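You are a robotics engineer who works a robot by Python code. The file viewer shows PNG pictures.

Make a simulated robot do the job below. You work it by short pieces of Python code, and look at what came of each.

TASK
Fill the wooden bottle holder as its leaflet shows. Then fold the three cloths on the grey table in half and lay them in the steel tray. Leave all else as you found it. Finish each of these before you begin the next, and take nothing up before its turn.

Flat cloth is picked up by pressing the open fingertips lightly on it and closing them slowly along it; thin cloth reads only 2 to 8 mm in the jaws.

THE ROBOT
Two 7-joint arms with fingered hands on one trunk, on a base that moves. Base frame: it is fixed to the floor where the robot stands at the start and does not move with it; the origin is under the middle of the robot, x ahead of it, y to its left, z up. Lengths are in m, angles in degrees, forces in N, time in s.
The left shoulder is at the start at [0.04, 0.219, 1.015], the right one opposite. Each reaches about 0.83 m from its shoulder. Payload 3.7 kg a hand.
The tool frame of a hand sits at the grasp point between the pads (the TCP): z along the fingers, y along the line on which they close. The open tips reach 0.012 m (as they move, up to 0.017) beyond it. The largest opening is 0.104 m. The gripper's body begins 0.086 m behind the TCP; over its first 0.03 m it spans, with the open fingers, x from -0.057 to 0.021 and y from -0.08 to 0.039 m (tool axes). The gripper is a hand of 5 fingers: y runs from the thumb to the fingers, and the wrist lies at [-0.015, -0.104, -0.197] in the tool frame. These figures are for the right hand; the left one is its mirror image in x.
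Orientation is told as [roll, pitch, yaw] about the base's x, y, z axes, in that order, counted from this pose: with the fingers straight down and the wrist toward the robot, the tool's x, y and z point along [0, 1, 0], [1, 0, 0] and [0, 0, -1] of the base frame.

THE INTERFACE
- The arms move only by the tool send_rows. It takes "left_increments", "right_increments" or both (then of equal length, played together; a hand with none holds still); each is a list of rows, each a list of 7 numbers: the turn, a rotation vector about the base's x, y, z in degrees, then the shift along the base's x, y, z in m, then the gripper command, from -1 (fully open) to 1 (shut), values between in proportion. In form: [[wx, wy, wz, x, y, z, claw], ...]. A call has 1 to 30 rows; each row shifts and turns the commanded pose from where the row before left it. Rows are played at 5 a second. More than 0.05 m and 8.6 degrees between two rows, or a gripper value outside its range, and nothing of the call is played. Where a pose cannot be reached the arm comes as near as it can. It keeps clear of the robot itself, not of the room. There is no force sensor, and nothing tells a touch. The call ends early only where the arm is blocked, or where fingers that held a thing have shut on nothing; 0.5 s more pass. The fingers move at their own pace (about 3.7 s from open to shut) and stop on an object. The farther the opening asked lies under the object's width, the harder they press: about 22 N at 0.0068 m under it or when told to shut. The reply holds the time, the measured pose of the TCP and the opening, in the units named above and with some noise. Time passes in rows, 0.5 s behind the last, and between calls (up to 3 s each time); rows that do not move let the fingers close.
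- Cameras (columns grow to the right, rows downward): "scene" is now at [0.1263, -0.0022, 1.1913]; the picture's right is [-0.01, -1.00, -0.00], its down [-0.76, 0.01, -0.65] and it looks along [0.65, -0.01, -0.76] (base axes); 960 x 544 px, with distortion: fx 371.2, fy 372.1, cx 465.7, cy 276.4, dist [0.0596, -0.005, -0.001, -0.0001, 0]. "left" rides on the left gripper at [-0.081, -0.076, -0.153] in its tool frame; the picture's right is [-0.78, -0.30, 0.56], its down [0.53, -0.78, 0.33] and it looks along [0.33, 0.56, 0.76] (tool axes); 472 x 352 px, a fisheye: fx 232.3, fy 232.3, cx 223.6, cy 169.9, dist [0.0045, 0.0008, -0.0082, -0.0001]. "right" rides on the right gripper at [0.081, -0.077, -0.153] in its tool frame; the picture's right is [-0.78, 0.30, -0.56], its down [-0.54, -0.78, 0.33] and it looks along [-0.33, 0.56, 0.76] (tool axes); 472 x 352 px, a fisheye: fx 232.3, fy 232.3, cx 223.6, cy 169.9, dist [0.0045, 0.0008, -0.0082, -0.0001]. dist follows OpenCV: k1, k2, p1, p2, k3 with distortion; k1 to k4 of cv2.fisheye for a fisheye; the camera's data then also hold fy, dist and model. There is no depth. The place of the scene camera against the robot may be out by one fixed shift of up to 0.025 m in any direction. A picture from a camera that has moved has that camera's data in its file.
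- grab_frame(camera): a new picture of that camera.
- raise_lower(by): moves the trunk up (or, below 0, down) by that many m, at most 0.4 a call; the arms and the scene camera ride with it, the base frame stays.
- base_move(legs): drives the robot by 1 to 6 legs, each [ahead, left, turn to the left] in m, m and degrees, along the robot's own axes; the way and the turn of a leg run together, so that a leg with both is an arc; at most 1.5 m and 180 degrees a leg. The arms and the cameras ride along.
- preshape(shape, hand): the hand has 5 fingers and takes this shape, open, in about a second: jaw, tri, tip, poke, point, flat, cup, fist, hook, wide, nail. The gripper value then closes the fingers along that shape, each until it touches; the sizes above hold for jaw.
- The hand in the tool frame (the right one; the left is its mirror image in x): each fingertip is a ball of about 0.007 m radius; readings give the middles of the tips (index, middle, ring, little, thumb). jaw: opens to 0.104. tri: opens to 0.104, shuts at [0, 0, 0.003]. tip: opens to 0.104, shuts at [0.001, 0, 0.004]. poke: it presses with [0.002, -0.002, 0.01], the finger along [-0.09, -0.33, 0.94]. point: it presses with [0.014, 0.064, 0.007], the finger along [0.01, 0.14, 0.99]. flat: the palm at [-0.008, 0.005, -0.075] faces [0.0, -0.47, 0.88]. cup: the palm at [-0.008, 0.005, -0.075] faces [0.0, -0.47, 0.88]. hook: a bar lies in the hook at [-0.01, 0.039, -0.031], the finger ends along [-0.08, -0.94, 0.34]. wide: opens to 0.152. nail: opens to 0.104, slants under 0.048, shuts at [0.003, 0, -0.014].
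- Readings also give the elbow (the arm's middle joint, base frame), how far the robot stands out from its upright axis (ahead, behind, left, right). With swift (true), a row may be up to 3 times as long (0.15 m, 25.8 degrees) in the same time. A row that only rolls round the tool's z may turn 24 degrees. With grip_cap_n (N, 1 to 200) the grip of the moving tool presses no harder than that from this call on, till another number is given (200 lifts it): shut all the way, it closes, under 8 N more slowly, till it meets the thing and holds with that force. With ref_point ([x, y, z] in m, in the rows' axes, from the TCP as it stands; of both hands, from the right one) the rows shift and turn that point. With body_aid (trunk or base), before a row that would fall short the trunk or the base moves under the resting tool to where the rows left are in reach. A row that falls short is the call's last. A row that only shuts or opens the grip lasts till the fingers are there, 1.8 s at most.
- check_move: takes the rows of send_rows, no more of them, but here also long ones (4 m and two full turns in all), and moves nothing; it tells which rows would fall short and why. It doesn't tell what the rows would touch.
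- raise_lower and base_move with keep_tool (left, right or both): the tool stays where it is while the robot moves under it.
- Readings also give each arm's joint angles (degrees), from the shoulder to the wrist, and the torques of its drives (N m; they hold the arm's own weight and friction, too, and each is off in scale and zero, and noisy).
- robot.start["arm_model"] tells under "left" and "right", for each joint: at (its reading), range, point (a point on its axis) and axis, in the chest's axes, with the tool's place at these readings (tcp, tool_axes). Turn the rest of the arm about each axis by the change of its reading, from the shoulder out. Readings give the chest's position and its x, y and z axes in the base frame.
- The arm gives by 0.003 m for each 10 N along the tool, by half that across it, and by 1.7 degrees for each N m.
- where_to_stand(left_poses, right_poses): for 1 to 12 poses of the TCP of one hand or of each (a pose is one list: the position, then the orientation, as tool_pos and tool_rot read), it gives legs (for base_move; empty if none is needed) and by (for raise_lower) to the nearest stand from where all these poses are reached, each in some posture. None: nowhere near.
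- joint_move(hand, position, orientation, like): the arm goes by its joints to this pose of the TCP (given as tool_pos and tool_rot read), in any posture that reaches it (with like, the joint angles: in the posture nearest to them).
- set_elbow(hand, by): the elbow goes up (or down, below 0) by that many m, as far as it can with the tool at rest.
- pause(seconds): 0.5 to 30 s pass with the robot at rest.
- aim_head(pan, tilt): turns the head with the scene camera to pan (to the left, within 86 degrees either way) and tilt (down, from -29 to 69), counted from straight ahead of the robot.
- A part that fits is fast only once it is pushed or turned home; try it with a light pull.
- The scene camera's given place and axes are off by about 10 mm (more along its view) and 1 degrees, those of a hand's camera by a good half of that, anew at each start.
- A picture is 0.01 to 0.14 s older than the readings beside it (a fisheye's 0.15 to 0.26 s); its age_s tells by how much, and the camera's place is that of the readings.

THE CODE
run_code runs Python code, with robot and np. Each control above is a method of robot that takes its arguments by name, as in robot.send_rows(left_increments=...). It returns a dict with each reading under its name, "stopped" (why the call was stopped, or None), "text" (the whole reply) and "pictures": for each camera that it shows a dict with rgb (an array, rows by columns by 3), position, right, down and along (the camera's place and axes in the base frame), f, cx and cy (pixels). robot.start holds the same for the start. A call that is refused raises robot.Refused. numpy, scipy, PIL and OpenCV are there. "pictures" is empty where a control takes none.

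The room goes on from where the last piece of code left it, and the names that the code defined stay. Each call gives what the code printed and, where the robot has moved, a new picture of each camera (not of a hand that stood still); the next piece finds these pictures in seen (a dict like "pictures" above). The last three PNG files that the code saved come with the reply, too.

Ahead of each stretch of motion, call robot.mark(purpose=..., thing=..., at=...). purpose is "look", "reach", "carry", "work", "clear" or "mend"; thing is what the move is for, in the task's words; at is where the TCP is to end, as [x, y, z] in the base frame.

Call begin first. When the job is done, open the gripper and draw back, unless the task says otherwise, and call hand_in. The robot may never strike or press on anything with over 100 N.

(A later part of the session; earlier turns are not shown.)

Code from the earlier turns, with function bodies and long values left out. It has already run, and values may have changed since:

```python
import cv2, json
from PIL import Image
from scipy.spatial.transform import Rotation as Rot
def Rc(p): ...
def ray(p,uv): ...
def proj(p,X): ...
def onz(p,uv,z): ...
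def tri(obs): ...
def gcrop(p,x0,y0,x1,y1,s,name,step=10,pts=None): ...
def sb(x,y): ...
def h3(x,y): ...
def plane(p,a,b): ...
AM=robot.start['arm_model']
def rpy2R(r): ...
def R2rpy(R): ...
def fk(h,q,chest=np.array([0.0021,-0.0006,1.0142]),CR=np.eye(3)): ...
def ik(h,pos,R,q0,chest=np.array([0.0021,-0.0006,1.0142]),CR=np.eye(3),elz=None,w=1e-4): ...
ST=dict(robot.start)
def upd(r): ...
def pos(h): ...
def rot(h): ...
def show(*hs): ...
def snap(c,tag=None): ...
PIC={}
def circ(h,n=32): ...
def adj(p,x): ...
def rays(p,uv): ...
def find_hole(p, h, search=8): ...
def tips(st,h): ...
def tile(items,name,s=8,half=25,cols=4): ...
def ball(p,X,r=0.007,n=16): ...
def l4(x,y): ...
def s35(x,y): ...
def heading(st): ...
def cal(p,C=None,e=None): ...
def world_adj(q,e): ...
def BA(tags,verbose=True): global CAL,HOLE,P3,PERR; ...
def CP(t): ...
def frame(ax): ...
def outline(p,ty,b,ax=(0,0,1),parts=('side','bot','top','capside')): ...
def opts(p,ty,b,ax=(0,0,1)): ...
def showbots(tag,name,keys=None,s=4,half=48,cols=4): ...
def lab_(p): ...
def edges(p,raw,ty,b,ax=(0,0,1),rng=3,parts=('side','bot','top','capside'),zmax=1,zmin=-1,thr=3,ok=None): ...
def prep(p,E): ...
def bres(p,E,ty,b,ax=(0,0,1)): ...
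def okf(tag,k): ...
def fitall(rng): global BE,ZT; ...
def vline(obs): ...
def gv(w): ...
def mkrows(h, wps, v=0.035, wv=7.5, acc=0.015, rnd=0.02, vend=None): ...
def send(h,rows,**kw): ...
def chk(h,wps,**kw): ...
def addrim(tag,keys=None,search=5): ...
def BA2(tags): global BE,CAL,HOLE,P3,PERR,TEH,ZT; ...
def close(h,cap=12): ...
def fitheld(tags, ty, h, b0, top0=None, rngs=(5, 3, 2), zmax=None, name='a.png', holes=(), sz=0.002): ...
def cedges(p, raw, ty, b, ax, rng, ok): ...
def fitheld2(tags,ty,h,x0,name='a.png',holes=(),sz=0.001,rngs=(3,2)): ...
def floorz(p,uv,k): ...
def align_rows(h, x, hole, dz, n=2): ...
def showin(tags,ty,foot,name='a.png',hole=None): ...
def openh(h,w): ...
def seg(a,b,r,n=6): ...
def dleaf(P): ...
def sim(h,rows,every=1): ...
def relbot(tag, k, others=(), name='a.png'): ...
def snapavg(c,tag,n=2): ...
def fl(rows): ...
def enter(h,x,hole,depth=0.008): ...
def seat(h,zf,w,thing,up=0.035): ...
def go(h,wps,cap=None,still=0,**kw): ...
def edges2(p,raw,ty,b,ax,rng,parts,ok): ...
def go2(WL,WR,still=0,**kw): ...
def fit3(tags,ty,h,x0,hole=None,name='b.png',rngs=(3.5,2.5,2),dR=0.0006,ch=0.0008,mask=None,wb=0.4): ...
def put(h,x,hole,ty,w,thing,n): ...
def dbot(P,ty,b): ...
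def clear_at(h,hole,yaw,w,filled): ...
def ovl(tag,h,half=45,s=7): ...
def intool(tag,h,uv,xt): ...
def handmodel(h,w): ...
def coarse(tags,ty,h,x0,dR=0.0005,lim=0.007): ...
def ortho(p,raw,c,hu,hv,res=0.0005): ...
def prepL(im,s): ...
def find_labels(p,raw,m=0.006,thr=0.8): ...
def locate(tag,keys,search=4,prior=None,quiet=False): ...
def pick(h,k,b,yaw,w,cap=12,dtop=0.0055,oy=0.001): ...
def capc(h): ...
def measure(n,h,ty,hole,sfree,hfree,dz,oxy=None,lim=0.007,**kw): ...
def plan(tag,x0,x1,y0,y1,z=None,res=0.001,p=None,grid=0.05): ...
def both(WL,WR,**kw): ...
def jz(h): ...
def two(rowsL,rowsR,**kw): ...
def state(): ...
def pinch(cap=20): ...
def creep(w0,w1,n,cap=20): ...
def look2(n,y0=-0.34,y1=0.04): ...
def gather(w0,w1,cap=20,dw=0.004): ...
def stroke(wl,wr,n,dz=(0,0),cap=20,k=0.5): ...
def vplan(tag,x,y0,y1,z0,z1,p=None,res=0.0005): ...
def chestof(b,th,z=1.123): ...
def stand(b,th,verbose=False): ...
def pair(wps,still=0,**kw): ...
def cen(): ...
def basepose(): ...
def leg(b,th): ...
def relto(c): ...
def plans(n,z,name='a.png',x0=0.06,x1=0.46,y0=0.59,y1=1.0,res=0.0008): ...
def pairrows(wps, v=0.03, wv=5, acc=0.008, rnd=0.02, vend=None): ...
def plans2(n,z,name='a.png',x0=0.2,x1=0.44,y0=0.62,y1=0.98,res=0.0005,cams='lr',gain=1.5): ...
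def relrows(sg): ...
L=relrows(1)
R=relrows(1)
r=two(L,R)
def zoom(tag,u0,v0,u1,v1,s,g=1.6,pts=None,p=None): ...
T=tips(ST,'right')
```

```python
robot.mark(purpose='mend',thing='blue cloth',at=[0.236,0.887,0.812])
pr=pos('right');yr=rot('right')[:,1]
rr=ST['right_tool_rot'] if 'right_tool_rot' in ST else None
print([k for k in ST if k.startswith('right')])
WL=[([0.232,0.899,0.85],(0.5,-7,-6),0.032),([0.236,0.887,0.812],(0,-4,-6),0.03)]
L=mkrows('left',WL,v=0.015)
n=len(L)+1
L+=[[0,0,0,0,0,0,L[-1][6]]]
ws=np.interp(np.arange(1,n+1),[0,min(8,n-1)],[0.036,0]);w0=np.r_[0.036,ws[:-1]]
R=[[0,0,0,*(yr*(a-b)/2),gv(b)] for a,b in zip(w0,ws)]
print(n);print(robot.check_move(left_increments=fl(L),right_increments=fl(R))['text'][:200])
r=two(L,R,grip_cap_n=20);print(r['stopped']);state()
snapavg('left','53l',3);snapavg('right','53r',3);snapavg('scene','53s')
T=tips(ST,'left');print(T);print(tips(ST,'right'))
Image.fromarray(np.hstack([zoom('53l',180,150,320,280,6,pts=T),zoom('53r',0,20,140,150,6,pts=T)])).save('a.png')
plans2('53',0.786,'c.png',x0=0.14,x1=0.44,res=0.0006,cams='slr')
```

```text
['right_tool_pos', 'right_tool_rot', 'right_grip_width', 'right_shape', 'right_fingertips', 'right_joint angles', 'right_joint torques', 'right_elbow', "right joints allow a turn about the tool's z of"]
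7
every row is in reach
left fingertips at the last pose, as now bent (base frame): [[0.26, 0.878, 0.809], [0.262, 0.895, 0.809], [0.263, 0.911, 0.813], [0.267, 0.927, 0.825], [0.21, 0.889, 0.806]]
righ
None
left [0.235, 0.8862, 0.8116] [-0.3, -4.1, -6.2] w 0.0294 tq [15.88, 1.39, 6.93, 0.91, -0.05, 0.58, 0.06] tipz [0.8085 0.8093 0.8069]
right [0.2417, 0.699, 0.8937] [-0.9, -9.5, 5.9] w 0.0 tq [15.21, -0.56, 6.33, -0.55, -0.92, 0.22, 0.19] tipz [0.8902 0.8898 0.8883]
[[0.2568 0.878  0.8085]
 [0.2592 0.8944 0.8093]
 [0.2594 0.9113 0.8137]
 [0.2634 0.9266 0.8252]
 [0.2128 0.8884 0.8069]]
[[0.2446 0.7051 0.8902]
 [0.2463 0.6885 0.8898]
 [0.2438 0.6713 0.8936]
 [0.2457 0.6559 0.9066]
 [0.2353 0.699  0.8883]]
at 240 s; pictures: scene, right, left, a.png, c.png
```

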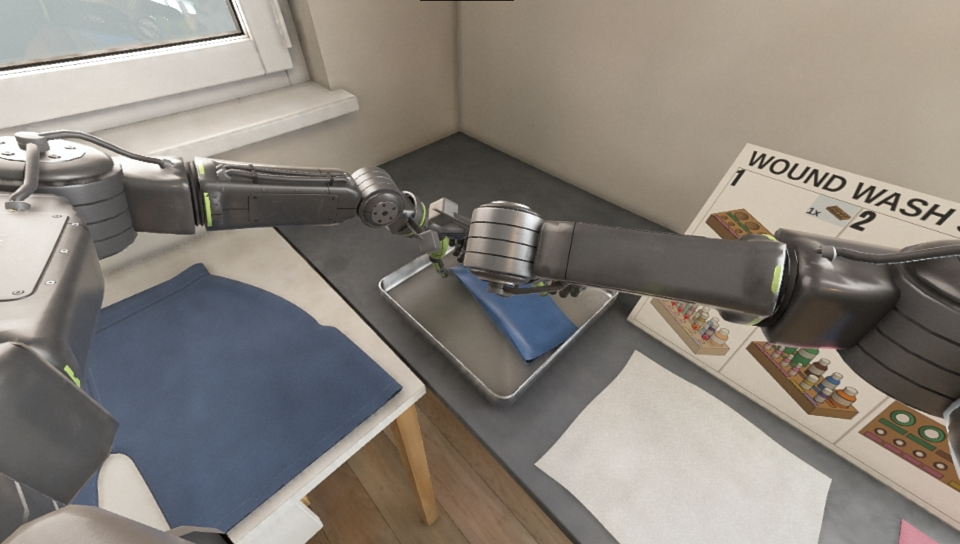

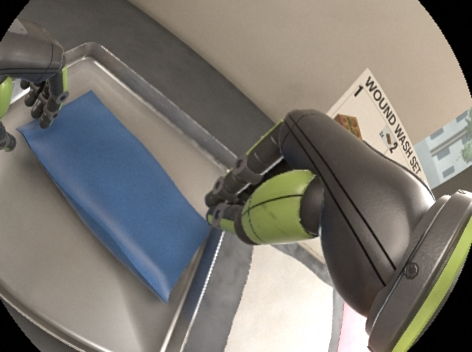

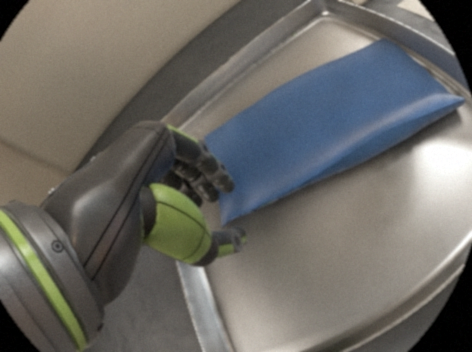

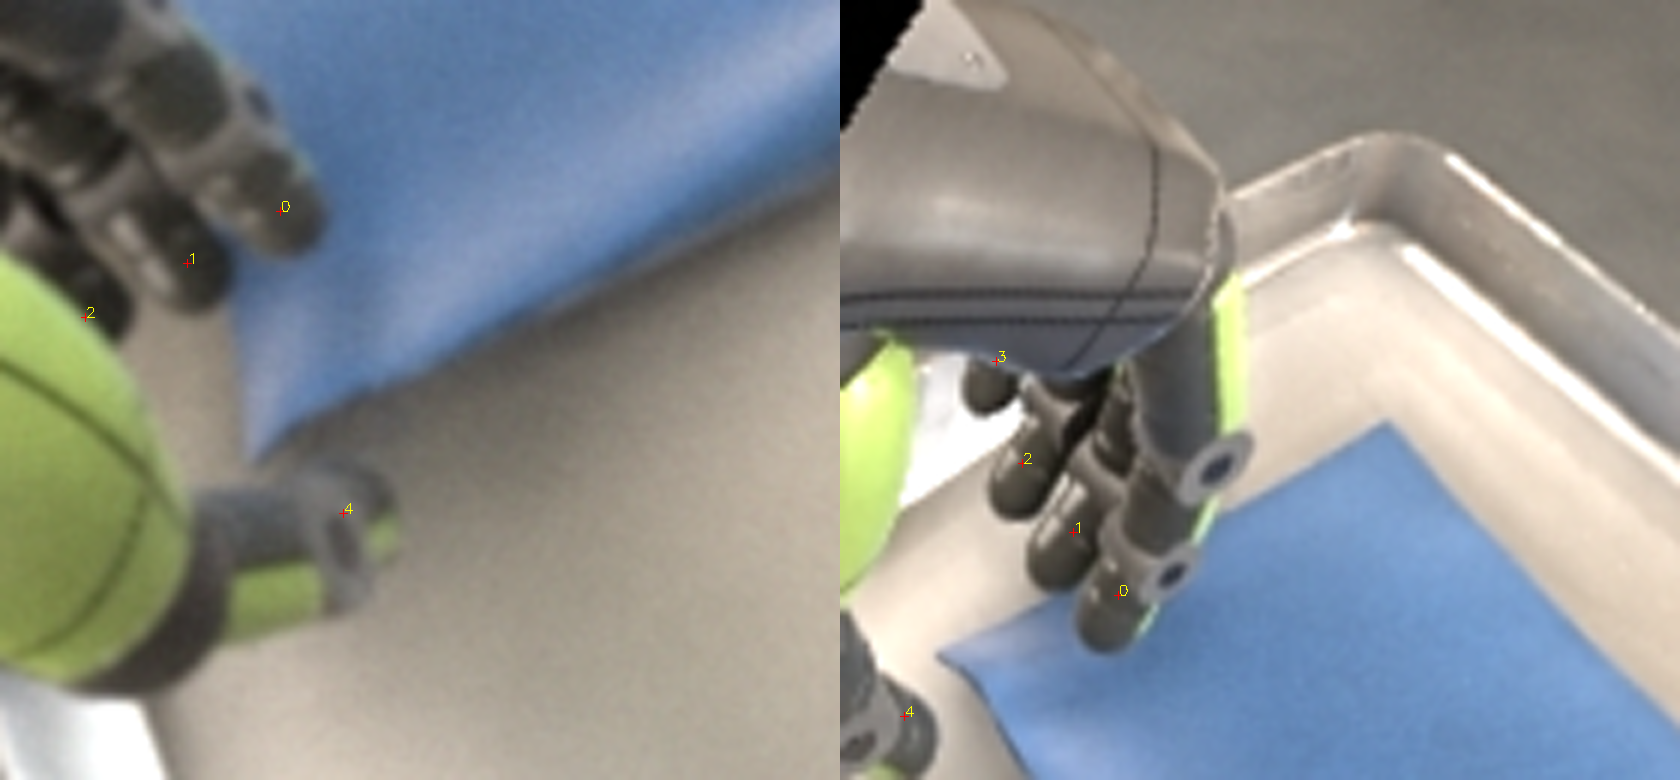

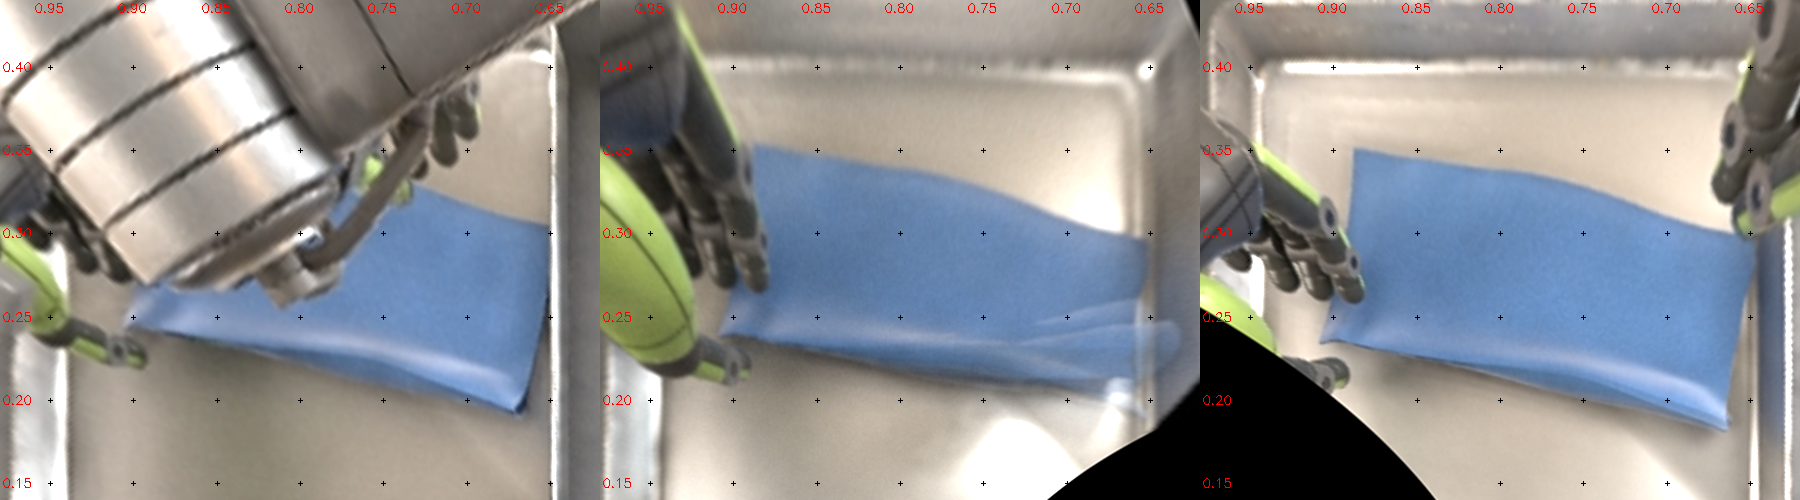

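```python
snapavg('left','54l',5);snapavg('right','54r',5);snapavg('scene','54s',4)
Image.fromarray(np.hstack([zoom('54l',350,20,470,140,6,g=1.5),zoom('54r',130,190,250,310,6,g=1.5)])).save('a.png')
Image.fromarray(zoom('54s',440,250,610,380,6)).save('b.png')
plans2('54',0.786,'c.png',x0=0.14,x1=0.44,res=0.0005,cams='lr')
for t in PIC:
    if t.endswith('s') and t[:-1].isdigit() and int(t[:-1])>=25: print(t,np.round(PIC[t]['position'],3),np.round(PIC[t]['along'],2))
```

```text
25s [0.127 0.008 1.303] [ 0.67  0.03 -0.74]
26s [0.126 0.006 1.303] [ 0.67  0.03 -0.74]
27s [0.128 0.004 1.304] [ 0.67  0.04 -0.74]
28s [0.128 0.003 1.305] [ 0.67  0.04 -0.74]
29s [0.128 0.004 1.304] [ 0.67  0.04 -0.74]
30s [0.127 0.005 1.304] [ 0.67  0.03 -0.74]
31s [0.06  0.073 1.28 ] [ 0.22  0.41 -0.88]
32s [-0.158  0.04   1.307] [ 0.64  0.26 -0.72]
33s [-0.156  0.038  1.307] [ 0.64  0.26 -0.72]
34s [-0.157  0.039  1.307] [ 0.64  0.26 -0.72]
35s [-0.157  0.038  1.307] [ 0.64  0.26 -0.72]
37s [-0.158  0.039  1.307] [ 0.64  0.26 -0.72]
38s [-0.156  0.038  1.307] [ 0.64  0.26 -0.72]
39s [-0.157  0.039  1.305] [ 0.64  0.26 -0.72]
40s [-0.157  0.039  1.305] [ 0.64  0.26 -0.72]
41s [-0.156  0.038  1.307] [ 0.64  0.26 -0.72]
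42s [-0.158  0.039  1.307] [ 0.64  0.26 -0.72]
43s [-0.156  0.038  1.31 ] [ 0.64  0.26 -0.72]
44s [-0.156  0.038  1.307] [ 0.64  0.26 -0.72]
45s [-0.078  0.516  1.307] [ 0.48  0.5  -0.72]
46s [-0.078  0.516  1.307] [ 0.48  0.5  -0.72]
47s [-0.079  0.516  1.307] [ 0.48  0.5  -0.72]
48s [-0.077  0.516  1.307] [ 0.47  0.5  -0.72]
49s [-0.078  0.516  1.308] [ 0.48  0.5  -0.72]
50s [-0.078  0.516  1.309] [ 0.48  0.5  -0.72]
51s [-0.078  0.516  1.309] [ 0.48  0.5  -0.72]
52s [-0.079  0.517  1.307] [ 0.48  0.5  -0.72]
53s [-0.079  0.516  1.307] [ 0.48  0.5  -0.72]
54s [-0.079  0.516  1.307] [ 0.48  0.5  -0.72]
at 243 s; pictures: a.png, b.png, c.png
```

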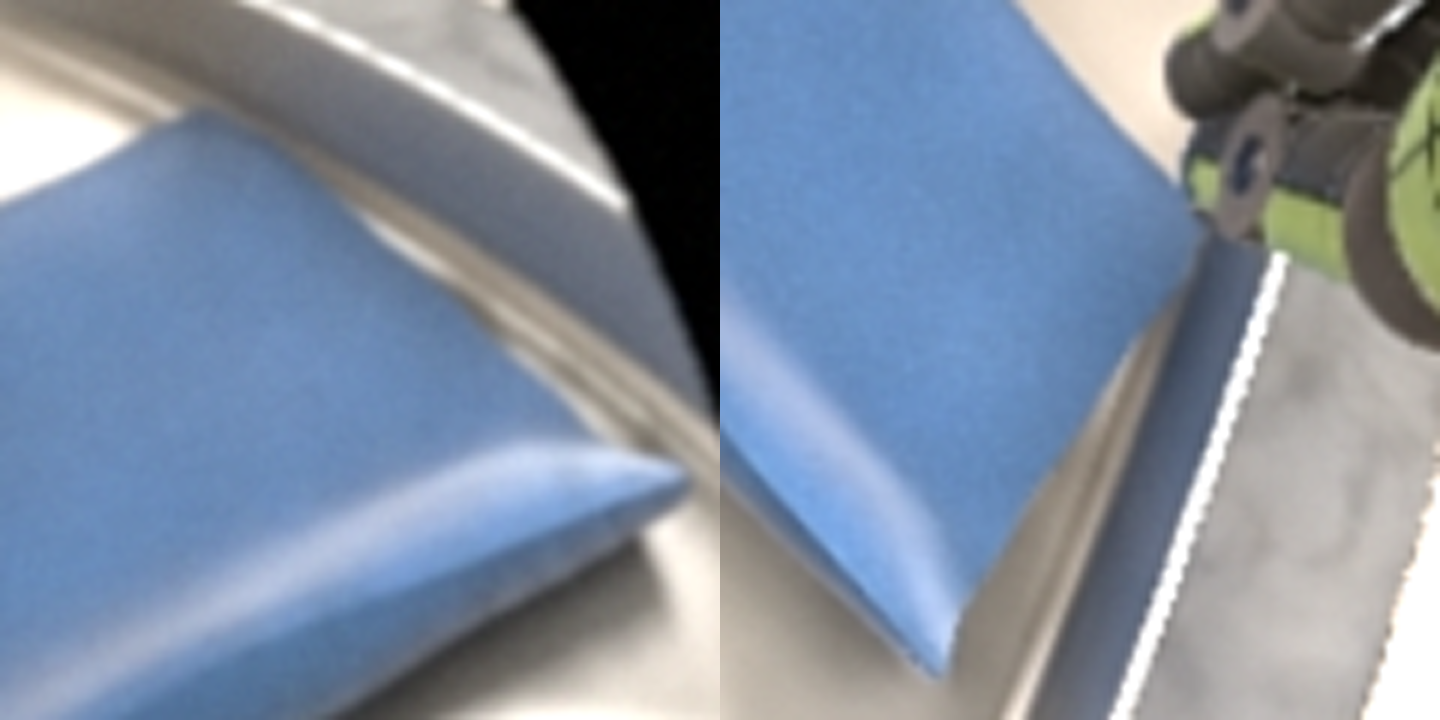

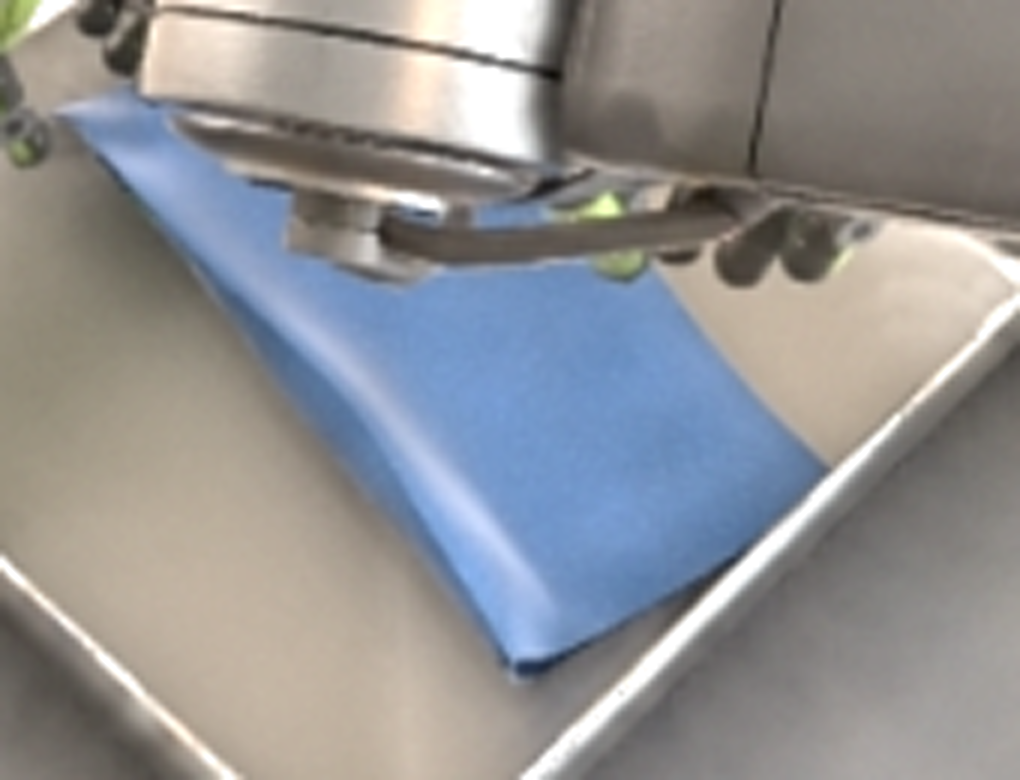

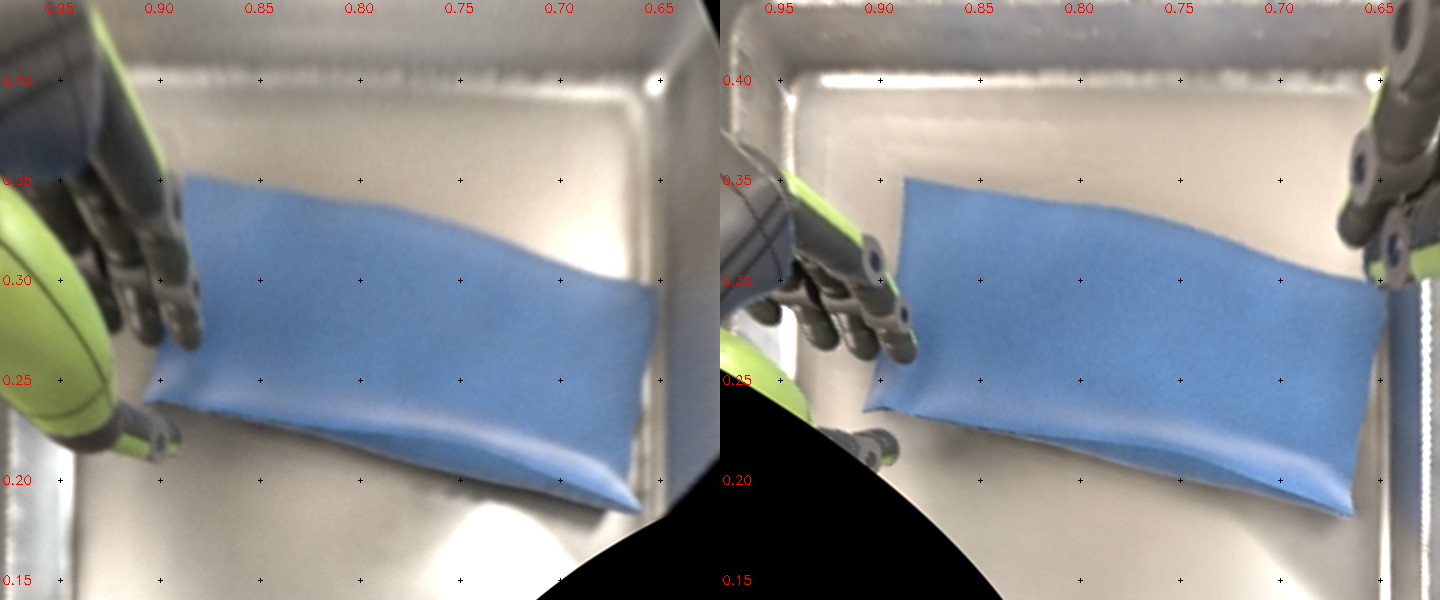

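```python
Image.fromarray(plan('54s',0.04,0.4,0.26,0.62,0.782,0.0005)).save('a.png')
WL=[([0.232,0.89,0.86],(0,-3,-6),0.036),([0.225,0.80,0.89],(0,-1.5,-6),0.036),([0.218,0.60,0.87],(0,-1.5,-6),0.036),([0.218,0.545,0.79],(0,-1.5,-6),0.036)]
WR=[([0.235,0.60,0.89],(0,-1.5,6),0.036),([0.218,0.39,0.87],(0,-1.5,6),0.036),([0.218,0.336,0.787],(0,-1.5,6),0.036)]
L,R=both(WL,WR)
sim('left',L,3);sim('right',R,3)
print(robot.check_move(left_increments=fl(L),right_increments=fl(R))['text'])
```

```text
0 [0.234 0.887 0.825] q [  87.   55. -106.   91.   81.  -31.   10.] el [-0.16  0.95  1.11] err 0.000 hand 0.281 arm 0.411 maxx 0.291
3 [0.228 0.835 0.878] q [  93.   55. -104.  103.   74.  -42.   25.] el [-0.15  0.95  1.13] err 0.000 hand 0.250 arm 0.400 maxx 0.285
6 [0.223 0.739 0.884] q [  93.   48. -102.  113.   60.  -50.   47.] el [-0.11  0.94  1.13] err 0.000 hand 0.185 arm 0.360 maxx 0.281
9 [0.219 0.642 0.874] q [  90.   35. -101.  119.   49.  -60.   66.] el [-0.05  0.91  1.12] err 0.000 hand 0.145 arm 0.331 maxx 0.277
12 [0.218 0.569 0.825] q [  82.   22. -103.  116.   38.  -66.   77.] el [-0.    0.86  1.08] err 0.000 hand 0.122 arm 0.304 maxx 0.276
14 [0.218 0.545 0.79 ] q [  78.   17. -105.  112.   33.  -66.   80.] el [0.01 0.84 1.05] err 0.000 hand 0.109 arm 0.287 maxx 0.276
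0 [0.241 0.685 0.893] q [  85.    1.  -94.   94. -138.  104.  -71.] el [0.23 0.39 1.09] err 0.000 hand 0.151 arm 0.212 maxx 0.294
3 [0.234 0.592 0.889] q [  83.   17.  -91.  114. -133.  106.  -69.] el [0.26 0.31 1.09] err 0.000 hand 0.137 arm 0.183 maxx 0.292
6 [0.227 0.495 0.88 ] q [  81.   34.  -93.  133. -135.  106.  -67.] el [0.27 0.22 1.08] err 0.000 hand 0.139 arm 0.178 maxx 0.284
9 [0.219 0.399 0.869] q [ 101.   47. -118.  143. -133.   91.  -60.] el [0.25 0.14 1.16] err 0.012 hand 0.141 arm 0.231 maxx 0.277
12 [0.218 0.344 0.799] q [ 103.   51. -146.  143. -157.   79.  -50.] el [0.24 0.12 1.16] err 0.013 hand 0.113 arm 0.244 maxx 0.276
14 [0.218 0.336 0.787] q [ 100.   54. -146.  143. -162.   79.  -51.] el [0.24 0.1  1.14] err 0.010 hand 0.108 arm 0.245 maxx 0.276
right hand would fall short: row 10, 11 (row 10: joint 4 at its end (1 is at the shoulder); short by 0.027 m and 0.0 degrees; the last pose is in reach with the trunk moved by 0.05 m; with body_aid the robot looks for a place from which the rows are in reach)
left fingertips at the last pose, as now bent (base frame): [[0.24, 0.537, 0.786], [0.242, 0.554, 0.786], [0.243, 0.57, 0.791], [0.248, 0.586, 0.803], [0.196, 0.548, 0.786]]
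right fingertips at the last pose, as now bent (base frame): [[0.22, 0.343, 0.782], [0.223, 0.325, 0.783], [0.226, 0.308, 0.786], [0.228, 0.293, 0.799], [0.212, 0.334, 0.783]]
at 245 s; pictures: scene, a.png
```

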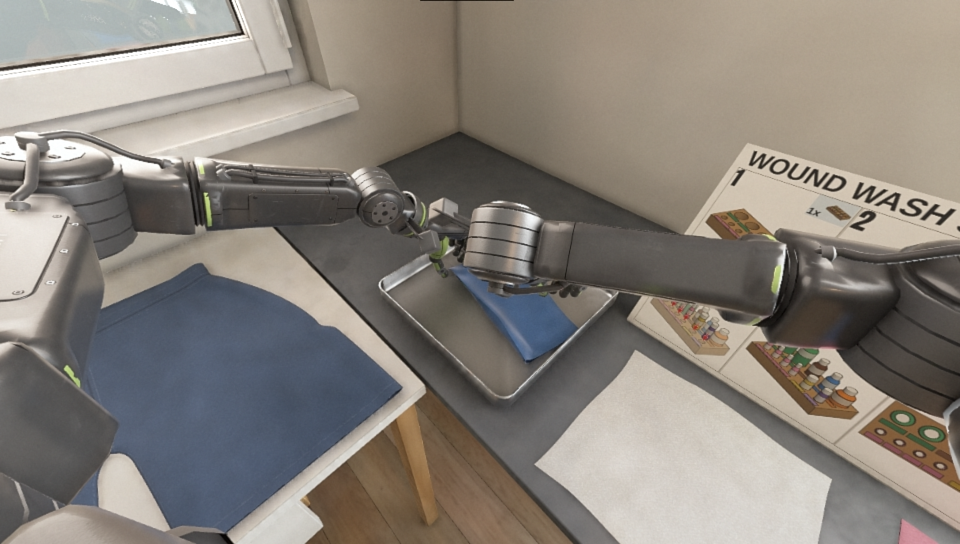

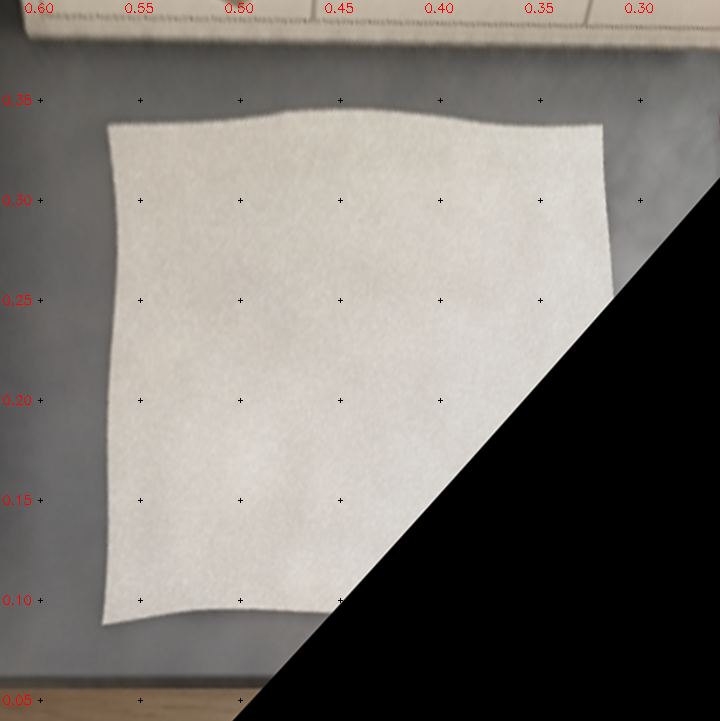

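```python
def pstand(b,th,PL,PR,yw=0):
    ch,CR=chestof(b,th);out=[]
    for h,p,y in(('left',PL,-6+yw),('right',PR,6+yw)):
        q=np.array(ST[h+'_joint angles'])
        for z in(0.89,0.79):
            q,e,a,J=ik(h,np.r_[p,z],rpy2R([0,-1.5,y]),q,ch,CR);rg=np.array(AM[h]['range']);m=np.minimum(q-rg[:,0],rg[:,1]-q)
        out.append((q.round(0).tolist(),J[3].round(2).tolist(),round(e,3)))
    return out
for b,th in(((-0.25,0.36),15),((-0.27,0.40),10),((-0.27,0.40),24.8),((-0.27,0.36),24.8),((-0.28,0.42),15),((-0.28,0.42),0)):
    print(b,th,pstand(b,th,[0.218,0.545],[0.218,0.336]))
print('pink')
for b,th in(((-0.25,0.10),15),((-0.27,0.15),10),((-0.276,0.2),5),((-0.276,0.28),5),((-0.25,0.30),0),((-0.25,0.25),10),((-0.25,0.25),24.8)):
    print(b,th,pstand(b,th,[0.228,0.244],[0.21,0.04],5))
print({k:v for k,v in ST.items() if 'stands' in k or 'out' in k})
```

```text
(-0.25, 0.36) 15 [([79.0, 33.0, -102.0, 104.0, 39.0, -56.0, 70.0], [-0.05, 0.8, 1.07], np.float64(0.0)), ([75.0, 43.0, -101.0, 121.0, -150.0, 80.0, -82.0], [0.12, 0.03, 1.06], np.float64(0.0))]
(-0.27, 0.4) 10 [([79.0, 32.0, -103.0, 104.0, 38.0, -59.0, 75.0], [-0.03, 0.82, 1.07], np.float64(0.0)), ([75.0, 44.0, -100.0, 116.0, -149.0, 73.0, -90.0], [0.07, 0.03, 1.06], np.float64(0.0))]
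(-0.27, 0.4) 24.8 [([81.0, 12.0, -104.0, 89.0, 45.0, -52.0, 66.0], [-0.07, 0.79, 1.07], np.float64(0.0)), ([73.0, 64.0, -102.0, 128.0, -153.0, 76.0, -82.0], [0.11, 0.03, 1.07], np.float64(0.0))]
(-0.27, 0.36) 24.8 [([81.0, 18.0, -104.0, 90.0, 46.0, -49.0, 61.0], [-0.08, 0.77, 1.07], np.float64(0.0)), ([74.0, 56.0, -101.0, 125.0, -151.0, 80.0, -79.0], [0.13, 0.03, 1.07], np.float64(0.0))]
(-0.28, 0.42) 15 [([80.0, 21.0, -104.0, 96.0, 41.0, -57.0, 73.0], [-0.04, 0.81, 1.07], np.float64(0.0)), ([74.0, 54.0, -100.0, 120.0, -150.0, 71.0, -90.0], [0.06, 0.03, 1.07], np.float64(0.0))]
(-0.28, 0.42) 0 [([79.0, 41.0, -103.0, 109.0, 35.0, -63.0, 81.0], [0.01, 0.83, 1.07], np.float64(0.0)), ([75.0, 34.0, -99.0, 107.0, -146.0, 68.0, -98.0], [0.02, 0.04, 1.05], np.float64(0.0))]
pink
(-0.25, 0.1) 15 [([80.0, 25.0, -103.0, 101.0, 38.0, -62.0, 79.0], [-0.02, 0.51, 1.07], np.float64(0.0)), ([74.0, 52.0, -102.0, 126.0, -153.0, 74.0, -88.0], [0.1, -0.28, 1.06], np.float64(0.0))]
(-0.27, 0.15) 10 [([80.0, 21.0, -104.0, 99.0, 38.0, -65.0, 84.0], [0.01, 0.52, 1.07], np.float64(0.0)), ([74.0, 55.0, -100.0, 121.0, -150.0, 65.0, -97.0], [0.04, -0.27, 1.07], np.float64(0.0))]
(-0.276, 0.2) 5 [([81.0, 18.0, -105.0, 98.0, 38.0, -69.0, 90.0], [0.04, 0.53, 1.07], np.float64(0.0)), ([74.0, 56.0, -99.0, 117.0, -147.0, 58.0, -106.0], [-0.01, -0.25, 1.07], np.float64(0.0))]
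(-0.276, 0.28) 5 [([82.0, 4.0, -107.0, 88.0, 42.0, -70.0, 94.0], [0.06, 0.53, 1.08], np.float64(0.0)), ([73.0, 69.0, -98.0, 116.0, -142.0, 48.0, -117.0], [-0.07, -0.21, 1.08], np.float64(0.0))]
(-0.25, 0.3) 0 [([82.0, 7.0, -107.0, 95.0, 41.0, -76.0, 101.0], [0.1, 0.54, 1.08], np.float64(0.0)), ([73.0, 67.0, -98.0, 117.0, -142.0, 47.0, -120.0], [-0.08, -0.2, 1.08], np.float64(0.0))]
(-0.25, 0.25) 10 [([81.0, 5.0, -107.0, 93.0, 40.0, -71.0, 93.0], [0.06, 0.53, 1.07], np.float64(0.0)), ([72.0, 74.0, -101.0, 126.0, -150.0, 53.0, -106.0], [-0.03, -0.24, 1.09], np.float64(0.0))]
(-0.25, 0.25) 24.8 [([82.0, -12.0, -108.0, 80.0, 44.0, -63.0, 84.0], [0.0, 0.52, 1.07], np.float64(0.0)), ([73.0, 97.0, -110.0, 134.0, -159.0, 49.0, -98.0], [-0.01, -0.23, 1.12], np.float64(0.0))]
{'stands out': [0.63, 0.37, 0.54, 0.27], "left joints allow a turn about the tool's z of": [0.0, 0.0], "right joints allow a turn about the tool's z of": [60.0, -90.0]}
at 245 s; pictures: none, as the robot has not moved
```

```python
WS=(np.array([-0.23,0.32]),15.0)
print(pstand(WS[0],WS[1],[0.218,0.545],[0.218,0.336]))
def relst(c,S):
    b0,t0=basepose();r=Rot.from_euler('z',t0-S[1],degrees=True).apply(np.r_[np.array(c[:2])-S[0],0]);return np.r_[b0+r[:2],c[2]],t0-S[1]
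cl,tn=relst([0.205,0.548,0.87],WS);cr,_=relst([0.205,0.334,0.87],WS);print(cl,cr,tn)
WL=[([0.235,0.886,0.86],(0,-3,-5),0.036),((cl+[0.235,0.886,0.9])/2+[0,0.03,0],(0,-1.5,-6+tn/2),0.036),(cl,(0,-1.5,-6+tn),0.036)]
WR=[(cr,(0,-1.5,6+tn),0.036)]
L,R=both(WL,WR)
sim('left',L,3);sim('right',R,3)
print(robot.check_move(left_increments=fl(L),right_increments=fl(R))['text'][:200]);print(leg(*WS))
```

```text
[([78.0, 41.0, -102.0, 109.0, 38.0, -53.0, 67.0], [-0.06, 0.79, 1.07], np.float64(0.0)), ([75.0, 35.0, -102.0, 120.0, -150.0, 86.0, -77.0], [0.16, 0.03, 1.05], np.float64(0.0))]
[0.2183 0.7274 0.87  ] [0.2548 0.5165 0.87  ] 9.809555568765855
0 [0.235 0.886 0.826] q [  87.   55. -106.   92.   80.  -32.   11.] el [-0.16  0.95  1.11] err 0.000 hand 0.280 arm 0.410 maxx 0.291
3 [0.227 0.833 0.882] q [  94.   55. -104.  104.   69.  -45.   34.] el [-0.15  0.95  1.13] err 0.000 hand 0.252 arm 0.397 maxx 0.284
6 [0.219 0.741 0.872] q [  91.   47. -102.  116.   52.  -56.   61.] el [-0.11  0.94  1.12] err 0.000 hand 0.186 arm 0.354 maxx 0.277
7 [0.218 0.727 0.87 ] q [  90.   45. -102.  117.   50.  -59.   64.] el [-0.1   0.93  1.12] err 0.000 hand 0.178 arm 0.349 maxx 0.276
0 [0.243 0.685 0.892] q [  85.    1.  -94.   95. -139.  104.  -72.] el [0.23 0.39 1.09] err 0.000 hand 0.149 arm 0.212 maxx 0.296
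3 [0.249 0.591 0.88 ] q [  84.   20.  -95.  115. -138.  100.  -73.] el [0.27 0.29 1.09] err 0.000 hand 0.120 arm 0.182 maxx 0.305
6 [0.255 0.517 0.87 ] q [  83.   36.  -96.  127. -138.   93.  -78.] el [0.27 0.2  1.09] err 0.000 hand 0.109 arm 0.182 maxx 0.313
7 [0.255 0.517 0.87 ] q [  83.   36.  -96.  127. -138.   93.  -78.] el [0.27 0.2  1.09] err 0.000 hand 0.109 arm 0.182 maxx 0.313
every row is in reach
left fingertips at the last pose, as now bent (base frame): [[0.241, 0.724, 0.866], [0.24, 0.741, 0.866], [0.239, 0.757, 0.87], [0.241, 0.773, 0.883], [0.196, 0.726, 0.866]]
righ
[-0.09209136412598345, -0.08229589298080311, -9.809555568765855]
at 245 s; pictures: scene
```

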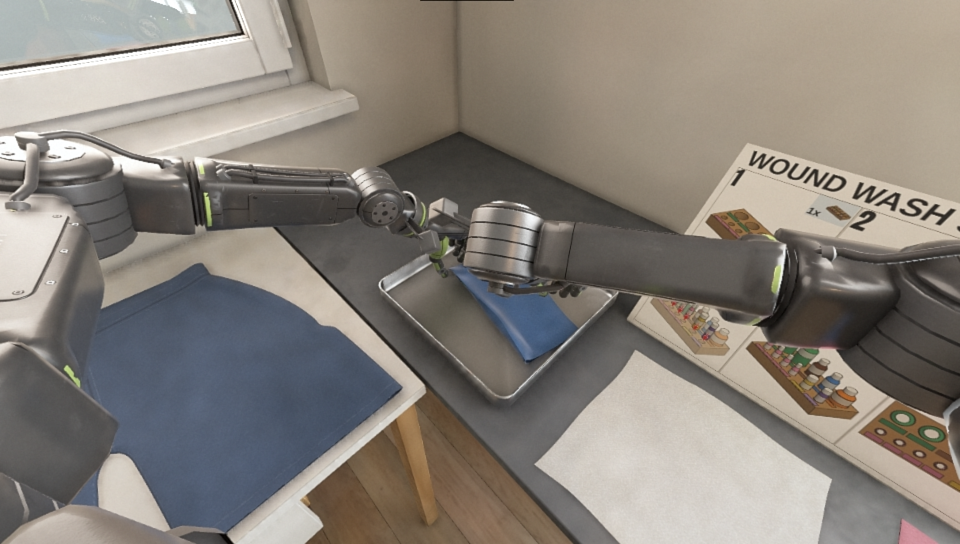

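```python
robot.mark(purpose='reach',thing='white cloth',at=[0.218,0.44,0.79])
r=two(L,R);print(r['stopped'])
r=upd(robot.base_move(legs=[leg(*WS)]));print(r['stopped']);state();print(basepose())
snap('left');snap('right')
look2('55',0.26,0.62)
Image.fromarray(plan('55s',0.04,0.4,0.26,0.62,0.782,0.0006)).save('b.png')
```

```text
None
None
left [0.2049, 0.549, 0.8706] [0.2, -1.7, -6.1] w 0.0351 tq [15.15, 0.33, 6.31, 0.05, -0.39, 0.27, -0.04] tipz [0.867  0.8673 0.8665]
right [0.2039, 0.3333, 0.8693] [-0.2, -1.4, 6.1] w 0.0335 tq [13.14, 0.01, 6.08, -0.57, -0.89, 0.02, 0.16] tipz [0.8657 0.8663 0.8656]
(array([-0.2312,  0.3183]), np.float64(14.963157330892114))
at 249 s; pictures: scene, right, left, a.png, b.png
```

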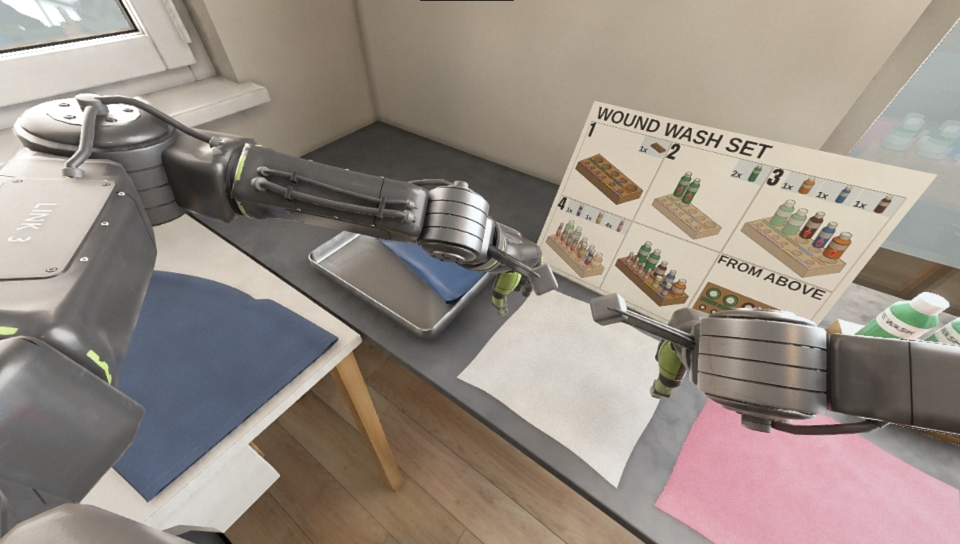

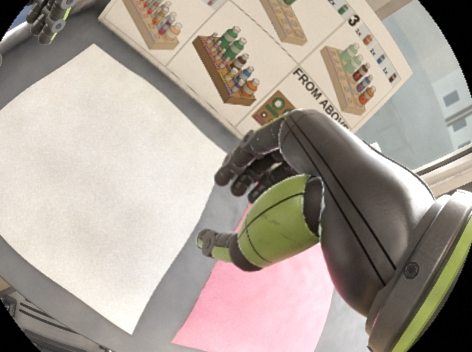

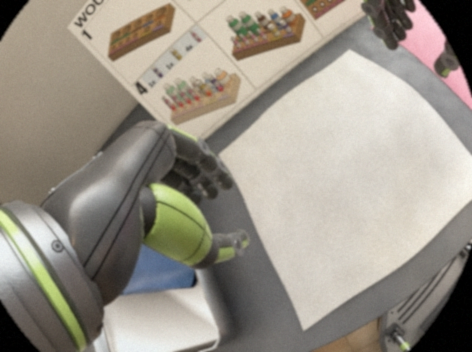

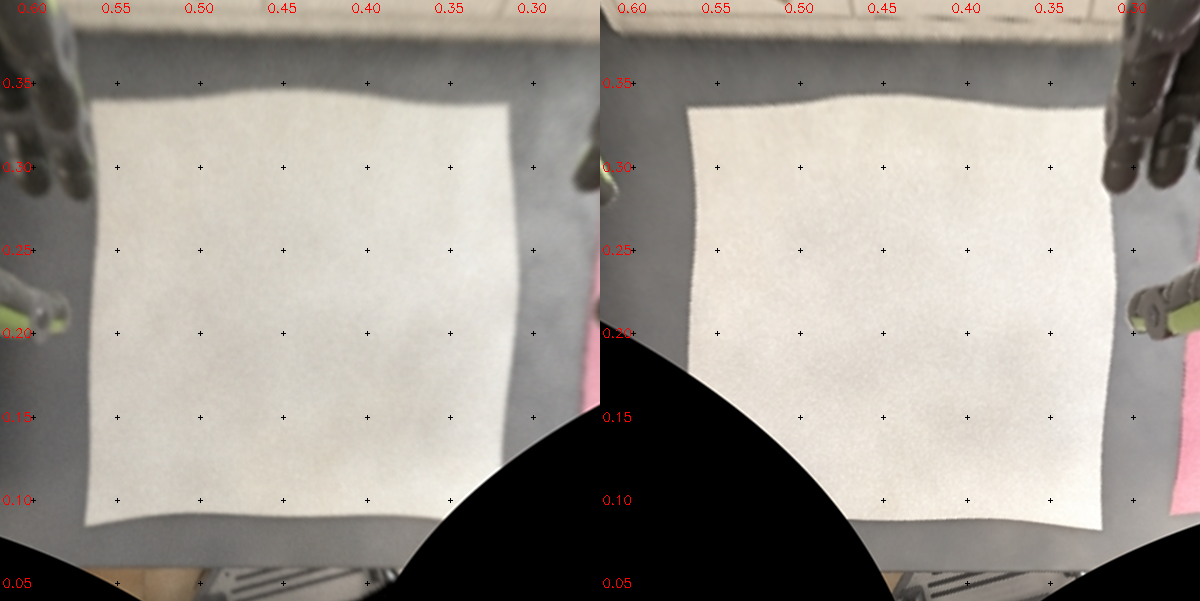

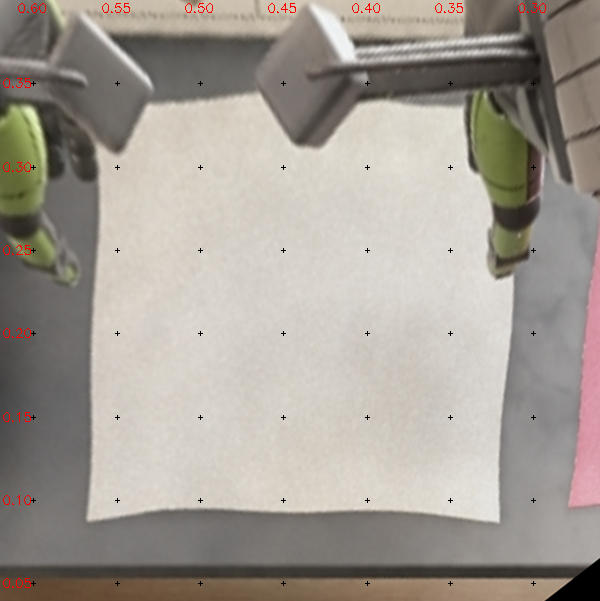

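```python
ims=[]
for n in('41','42'):
    ims.append(np.hstack([plan(n+'l',0.04,0.4,-0.34,0.04,res=0.0007,p=cal(PIC[n+'l'])),plan(n+'r',0.04,0.4,-0.34,0.04,res=0.0007,p=cal(PIC[n+'r'],None,np.r_[0,0,.003,0,0,0]))]))
Image.fromarray(np.clip(np.vstack(ims)*1.3,0,255).astype(np.uint8)).save('a.png')
print(sorted(k for k in PIC if k[:2] in('41','42','43','44')))
```

```text
['41l', '41r', '41s', '42l', '42r', '42s', '43l', '43r', '43s', '44l', '44r', '44s']
at 249 s; pictures: a.png
```

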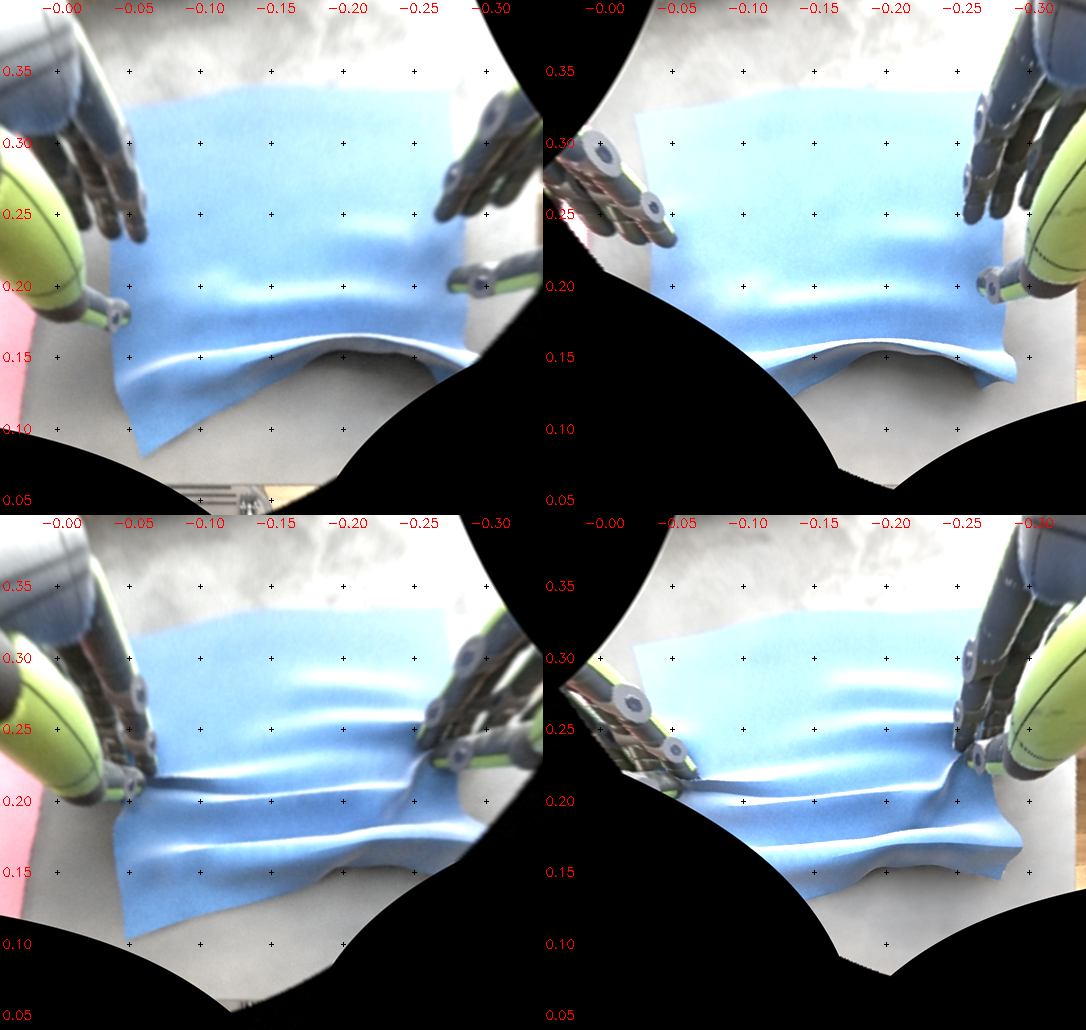

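```python
TL=np.array([0.2195,0.5425,0.7905]);TR=np.array([0.2165,0.3325,0.787])
def downrows(h,T,rpy,w):
    d=T-pos(h);dr=np.degrees(Rot.from_matrix(rpy2R(rpy)@rot(h).T).as_rotvec())
    fz=np.array([.15,.28,.27,.16,.075,.04,.025,0]);fx=np.array([.2,.35,.3,.15,0,0,0,0])
    return [[*(dr*b),d[0]*b,d[1]*b,d[2]*a,gv(w)] for a,b in zip(fz,fx)]
r=two(downrows('left',TL,(0,-1.5,-6),0.036),downrows('right',TR,(0,-1.5,6),0.036),grip_cap_n=20);print(r['stopped']);state()
print('lag',pos('left')-TL,pos('right')-TR)
for h in('left','right'):print(tips(ST,h).round(4).tolist())
look2('56',0.26,0.62)
```

```text
None
left [0.2201, 0.543, 0.7932] [0.1, -1.6, -6.1] w 0.0356 tq [13.38, -0.16, 5.45, 0.44, -0.18, 0.02, -0.06] tipz [0.7896 0.7898 0.789 ]
right [0.2164, 0.3343, 0.7901] [-0.1, -1.2, 6.1] w 0.0378 tq [10.98, -0.12, 4.43, -0.58, -0.32, -0.05, 0.14] tipz [0.7864 0.787  0.7876]
lag [0.0006 0.0005 0.0027] [-0.0001  0.0018  0.0031]
[[0.2443, 0.5349, 0.7896], [0.246, 0.552, 0.7898], [0.2492, 0.5669, 0.7943], [0.2515, 0.5832, 0.8062], [0.1937, 0.5468, 0.789]]
[[0.2404, 0.3436, 0.7864], [0.2424, 0.3272, 0.787], [0.2442, 0.3086, 0.7898], [0.2474, 0.2954, 0.8022], [0.1908, 0.3321, 0.7876]]
at 251 s; pictures: scene, right, left, a.png
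```

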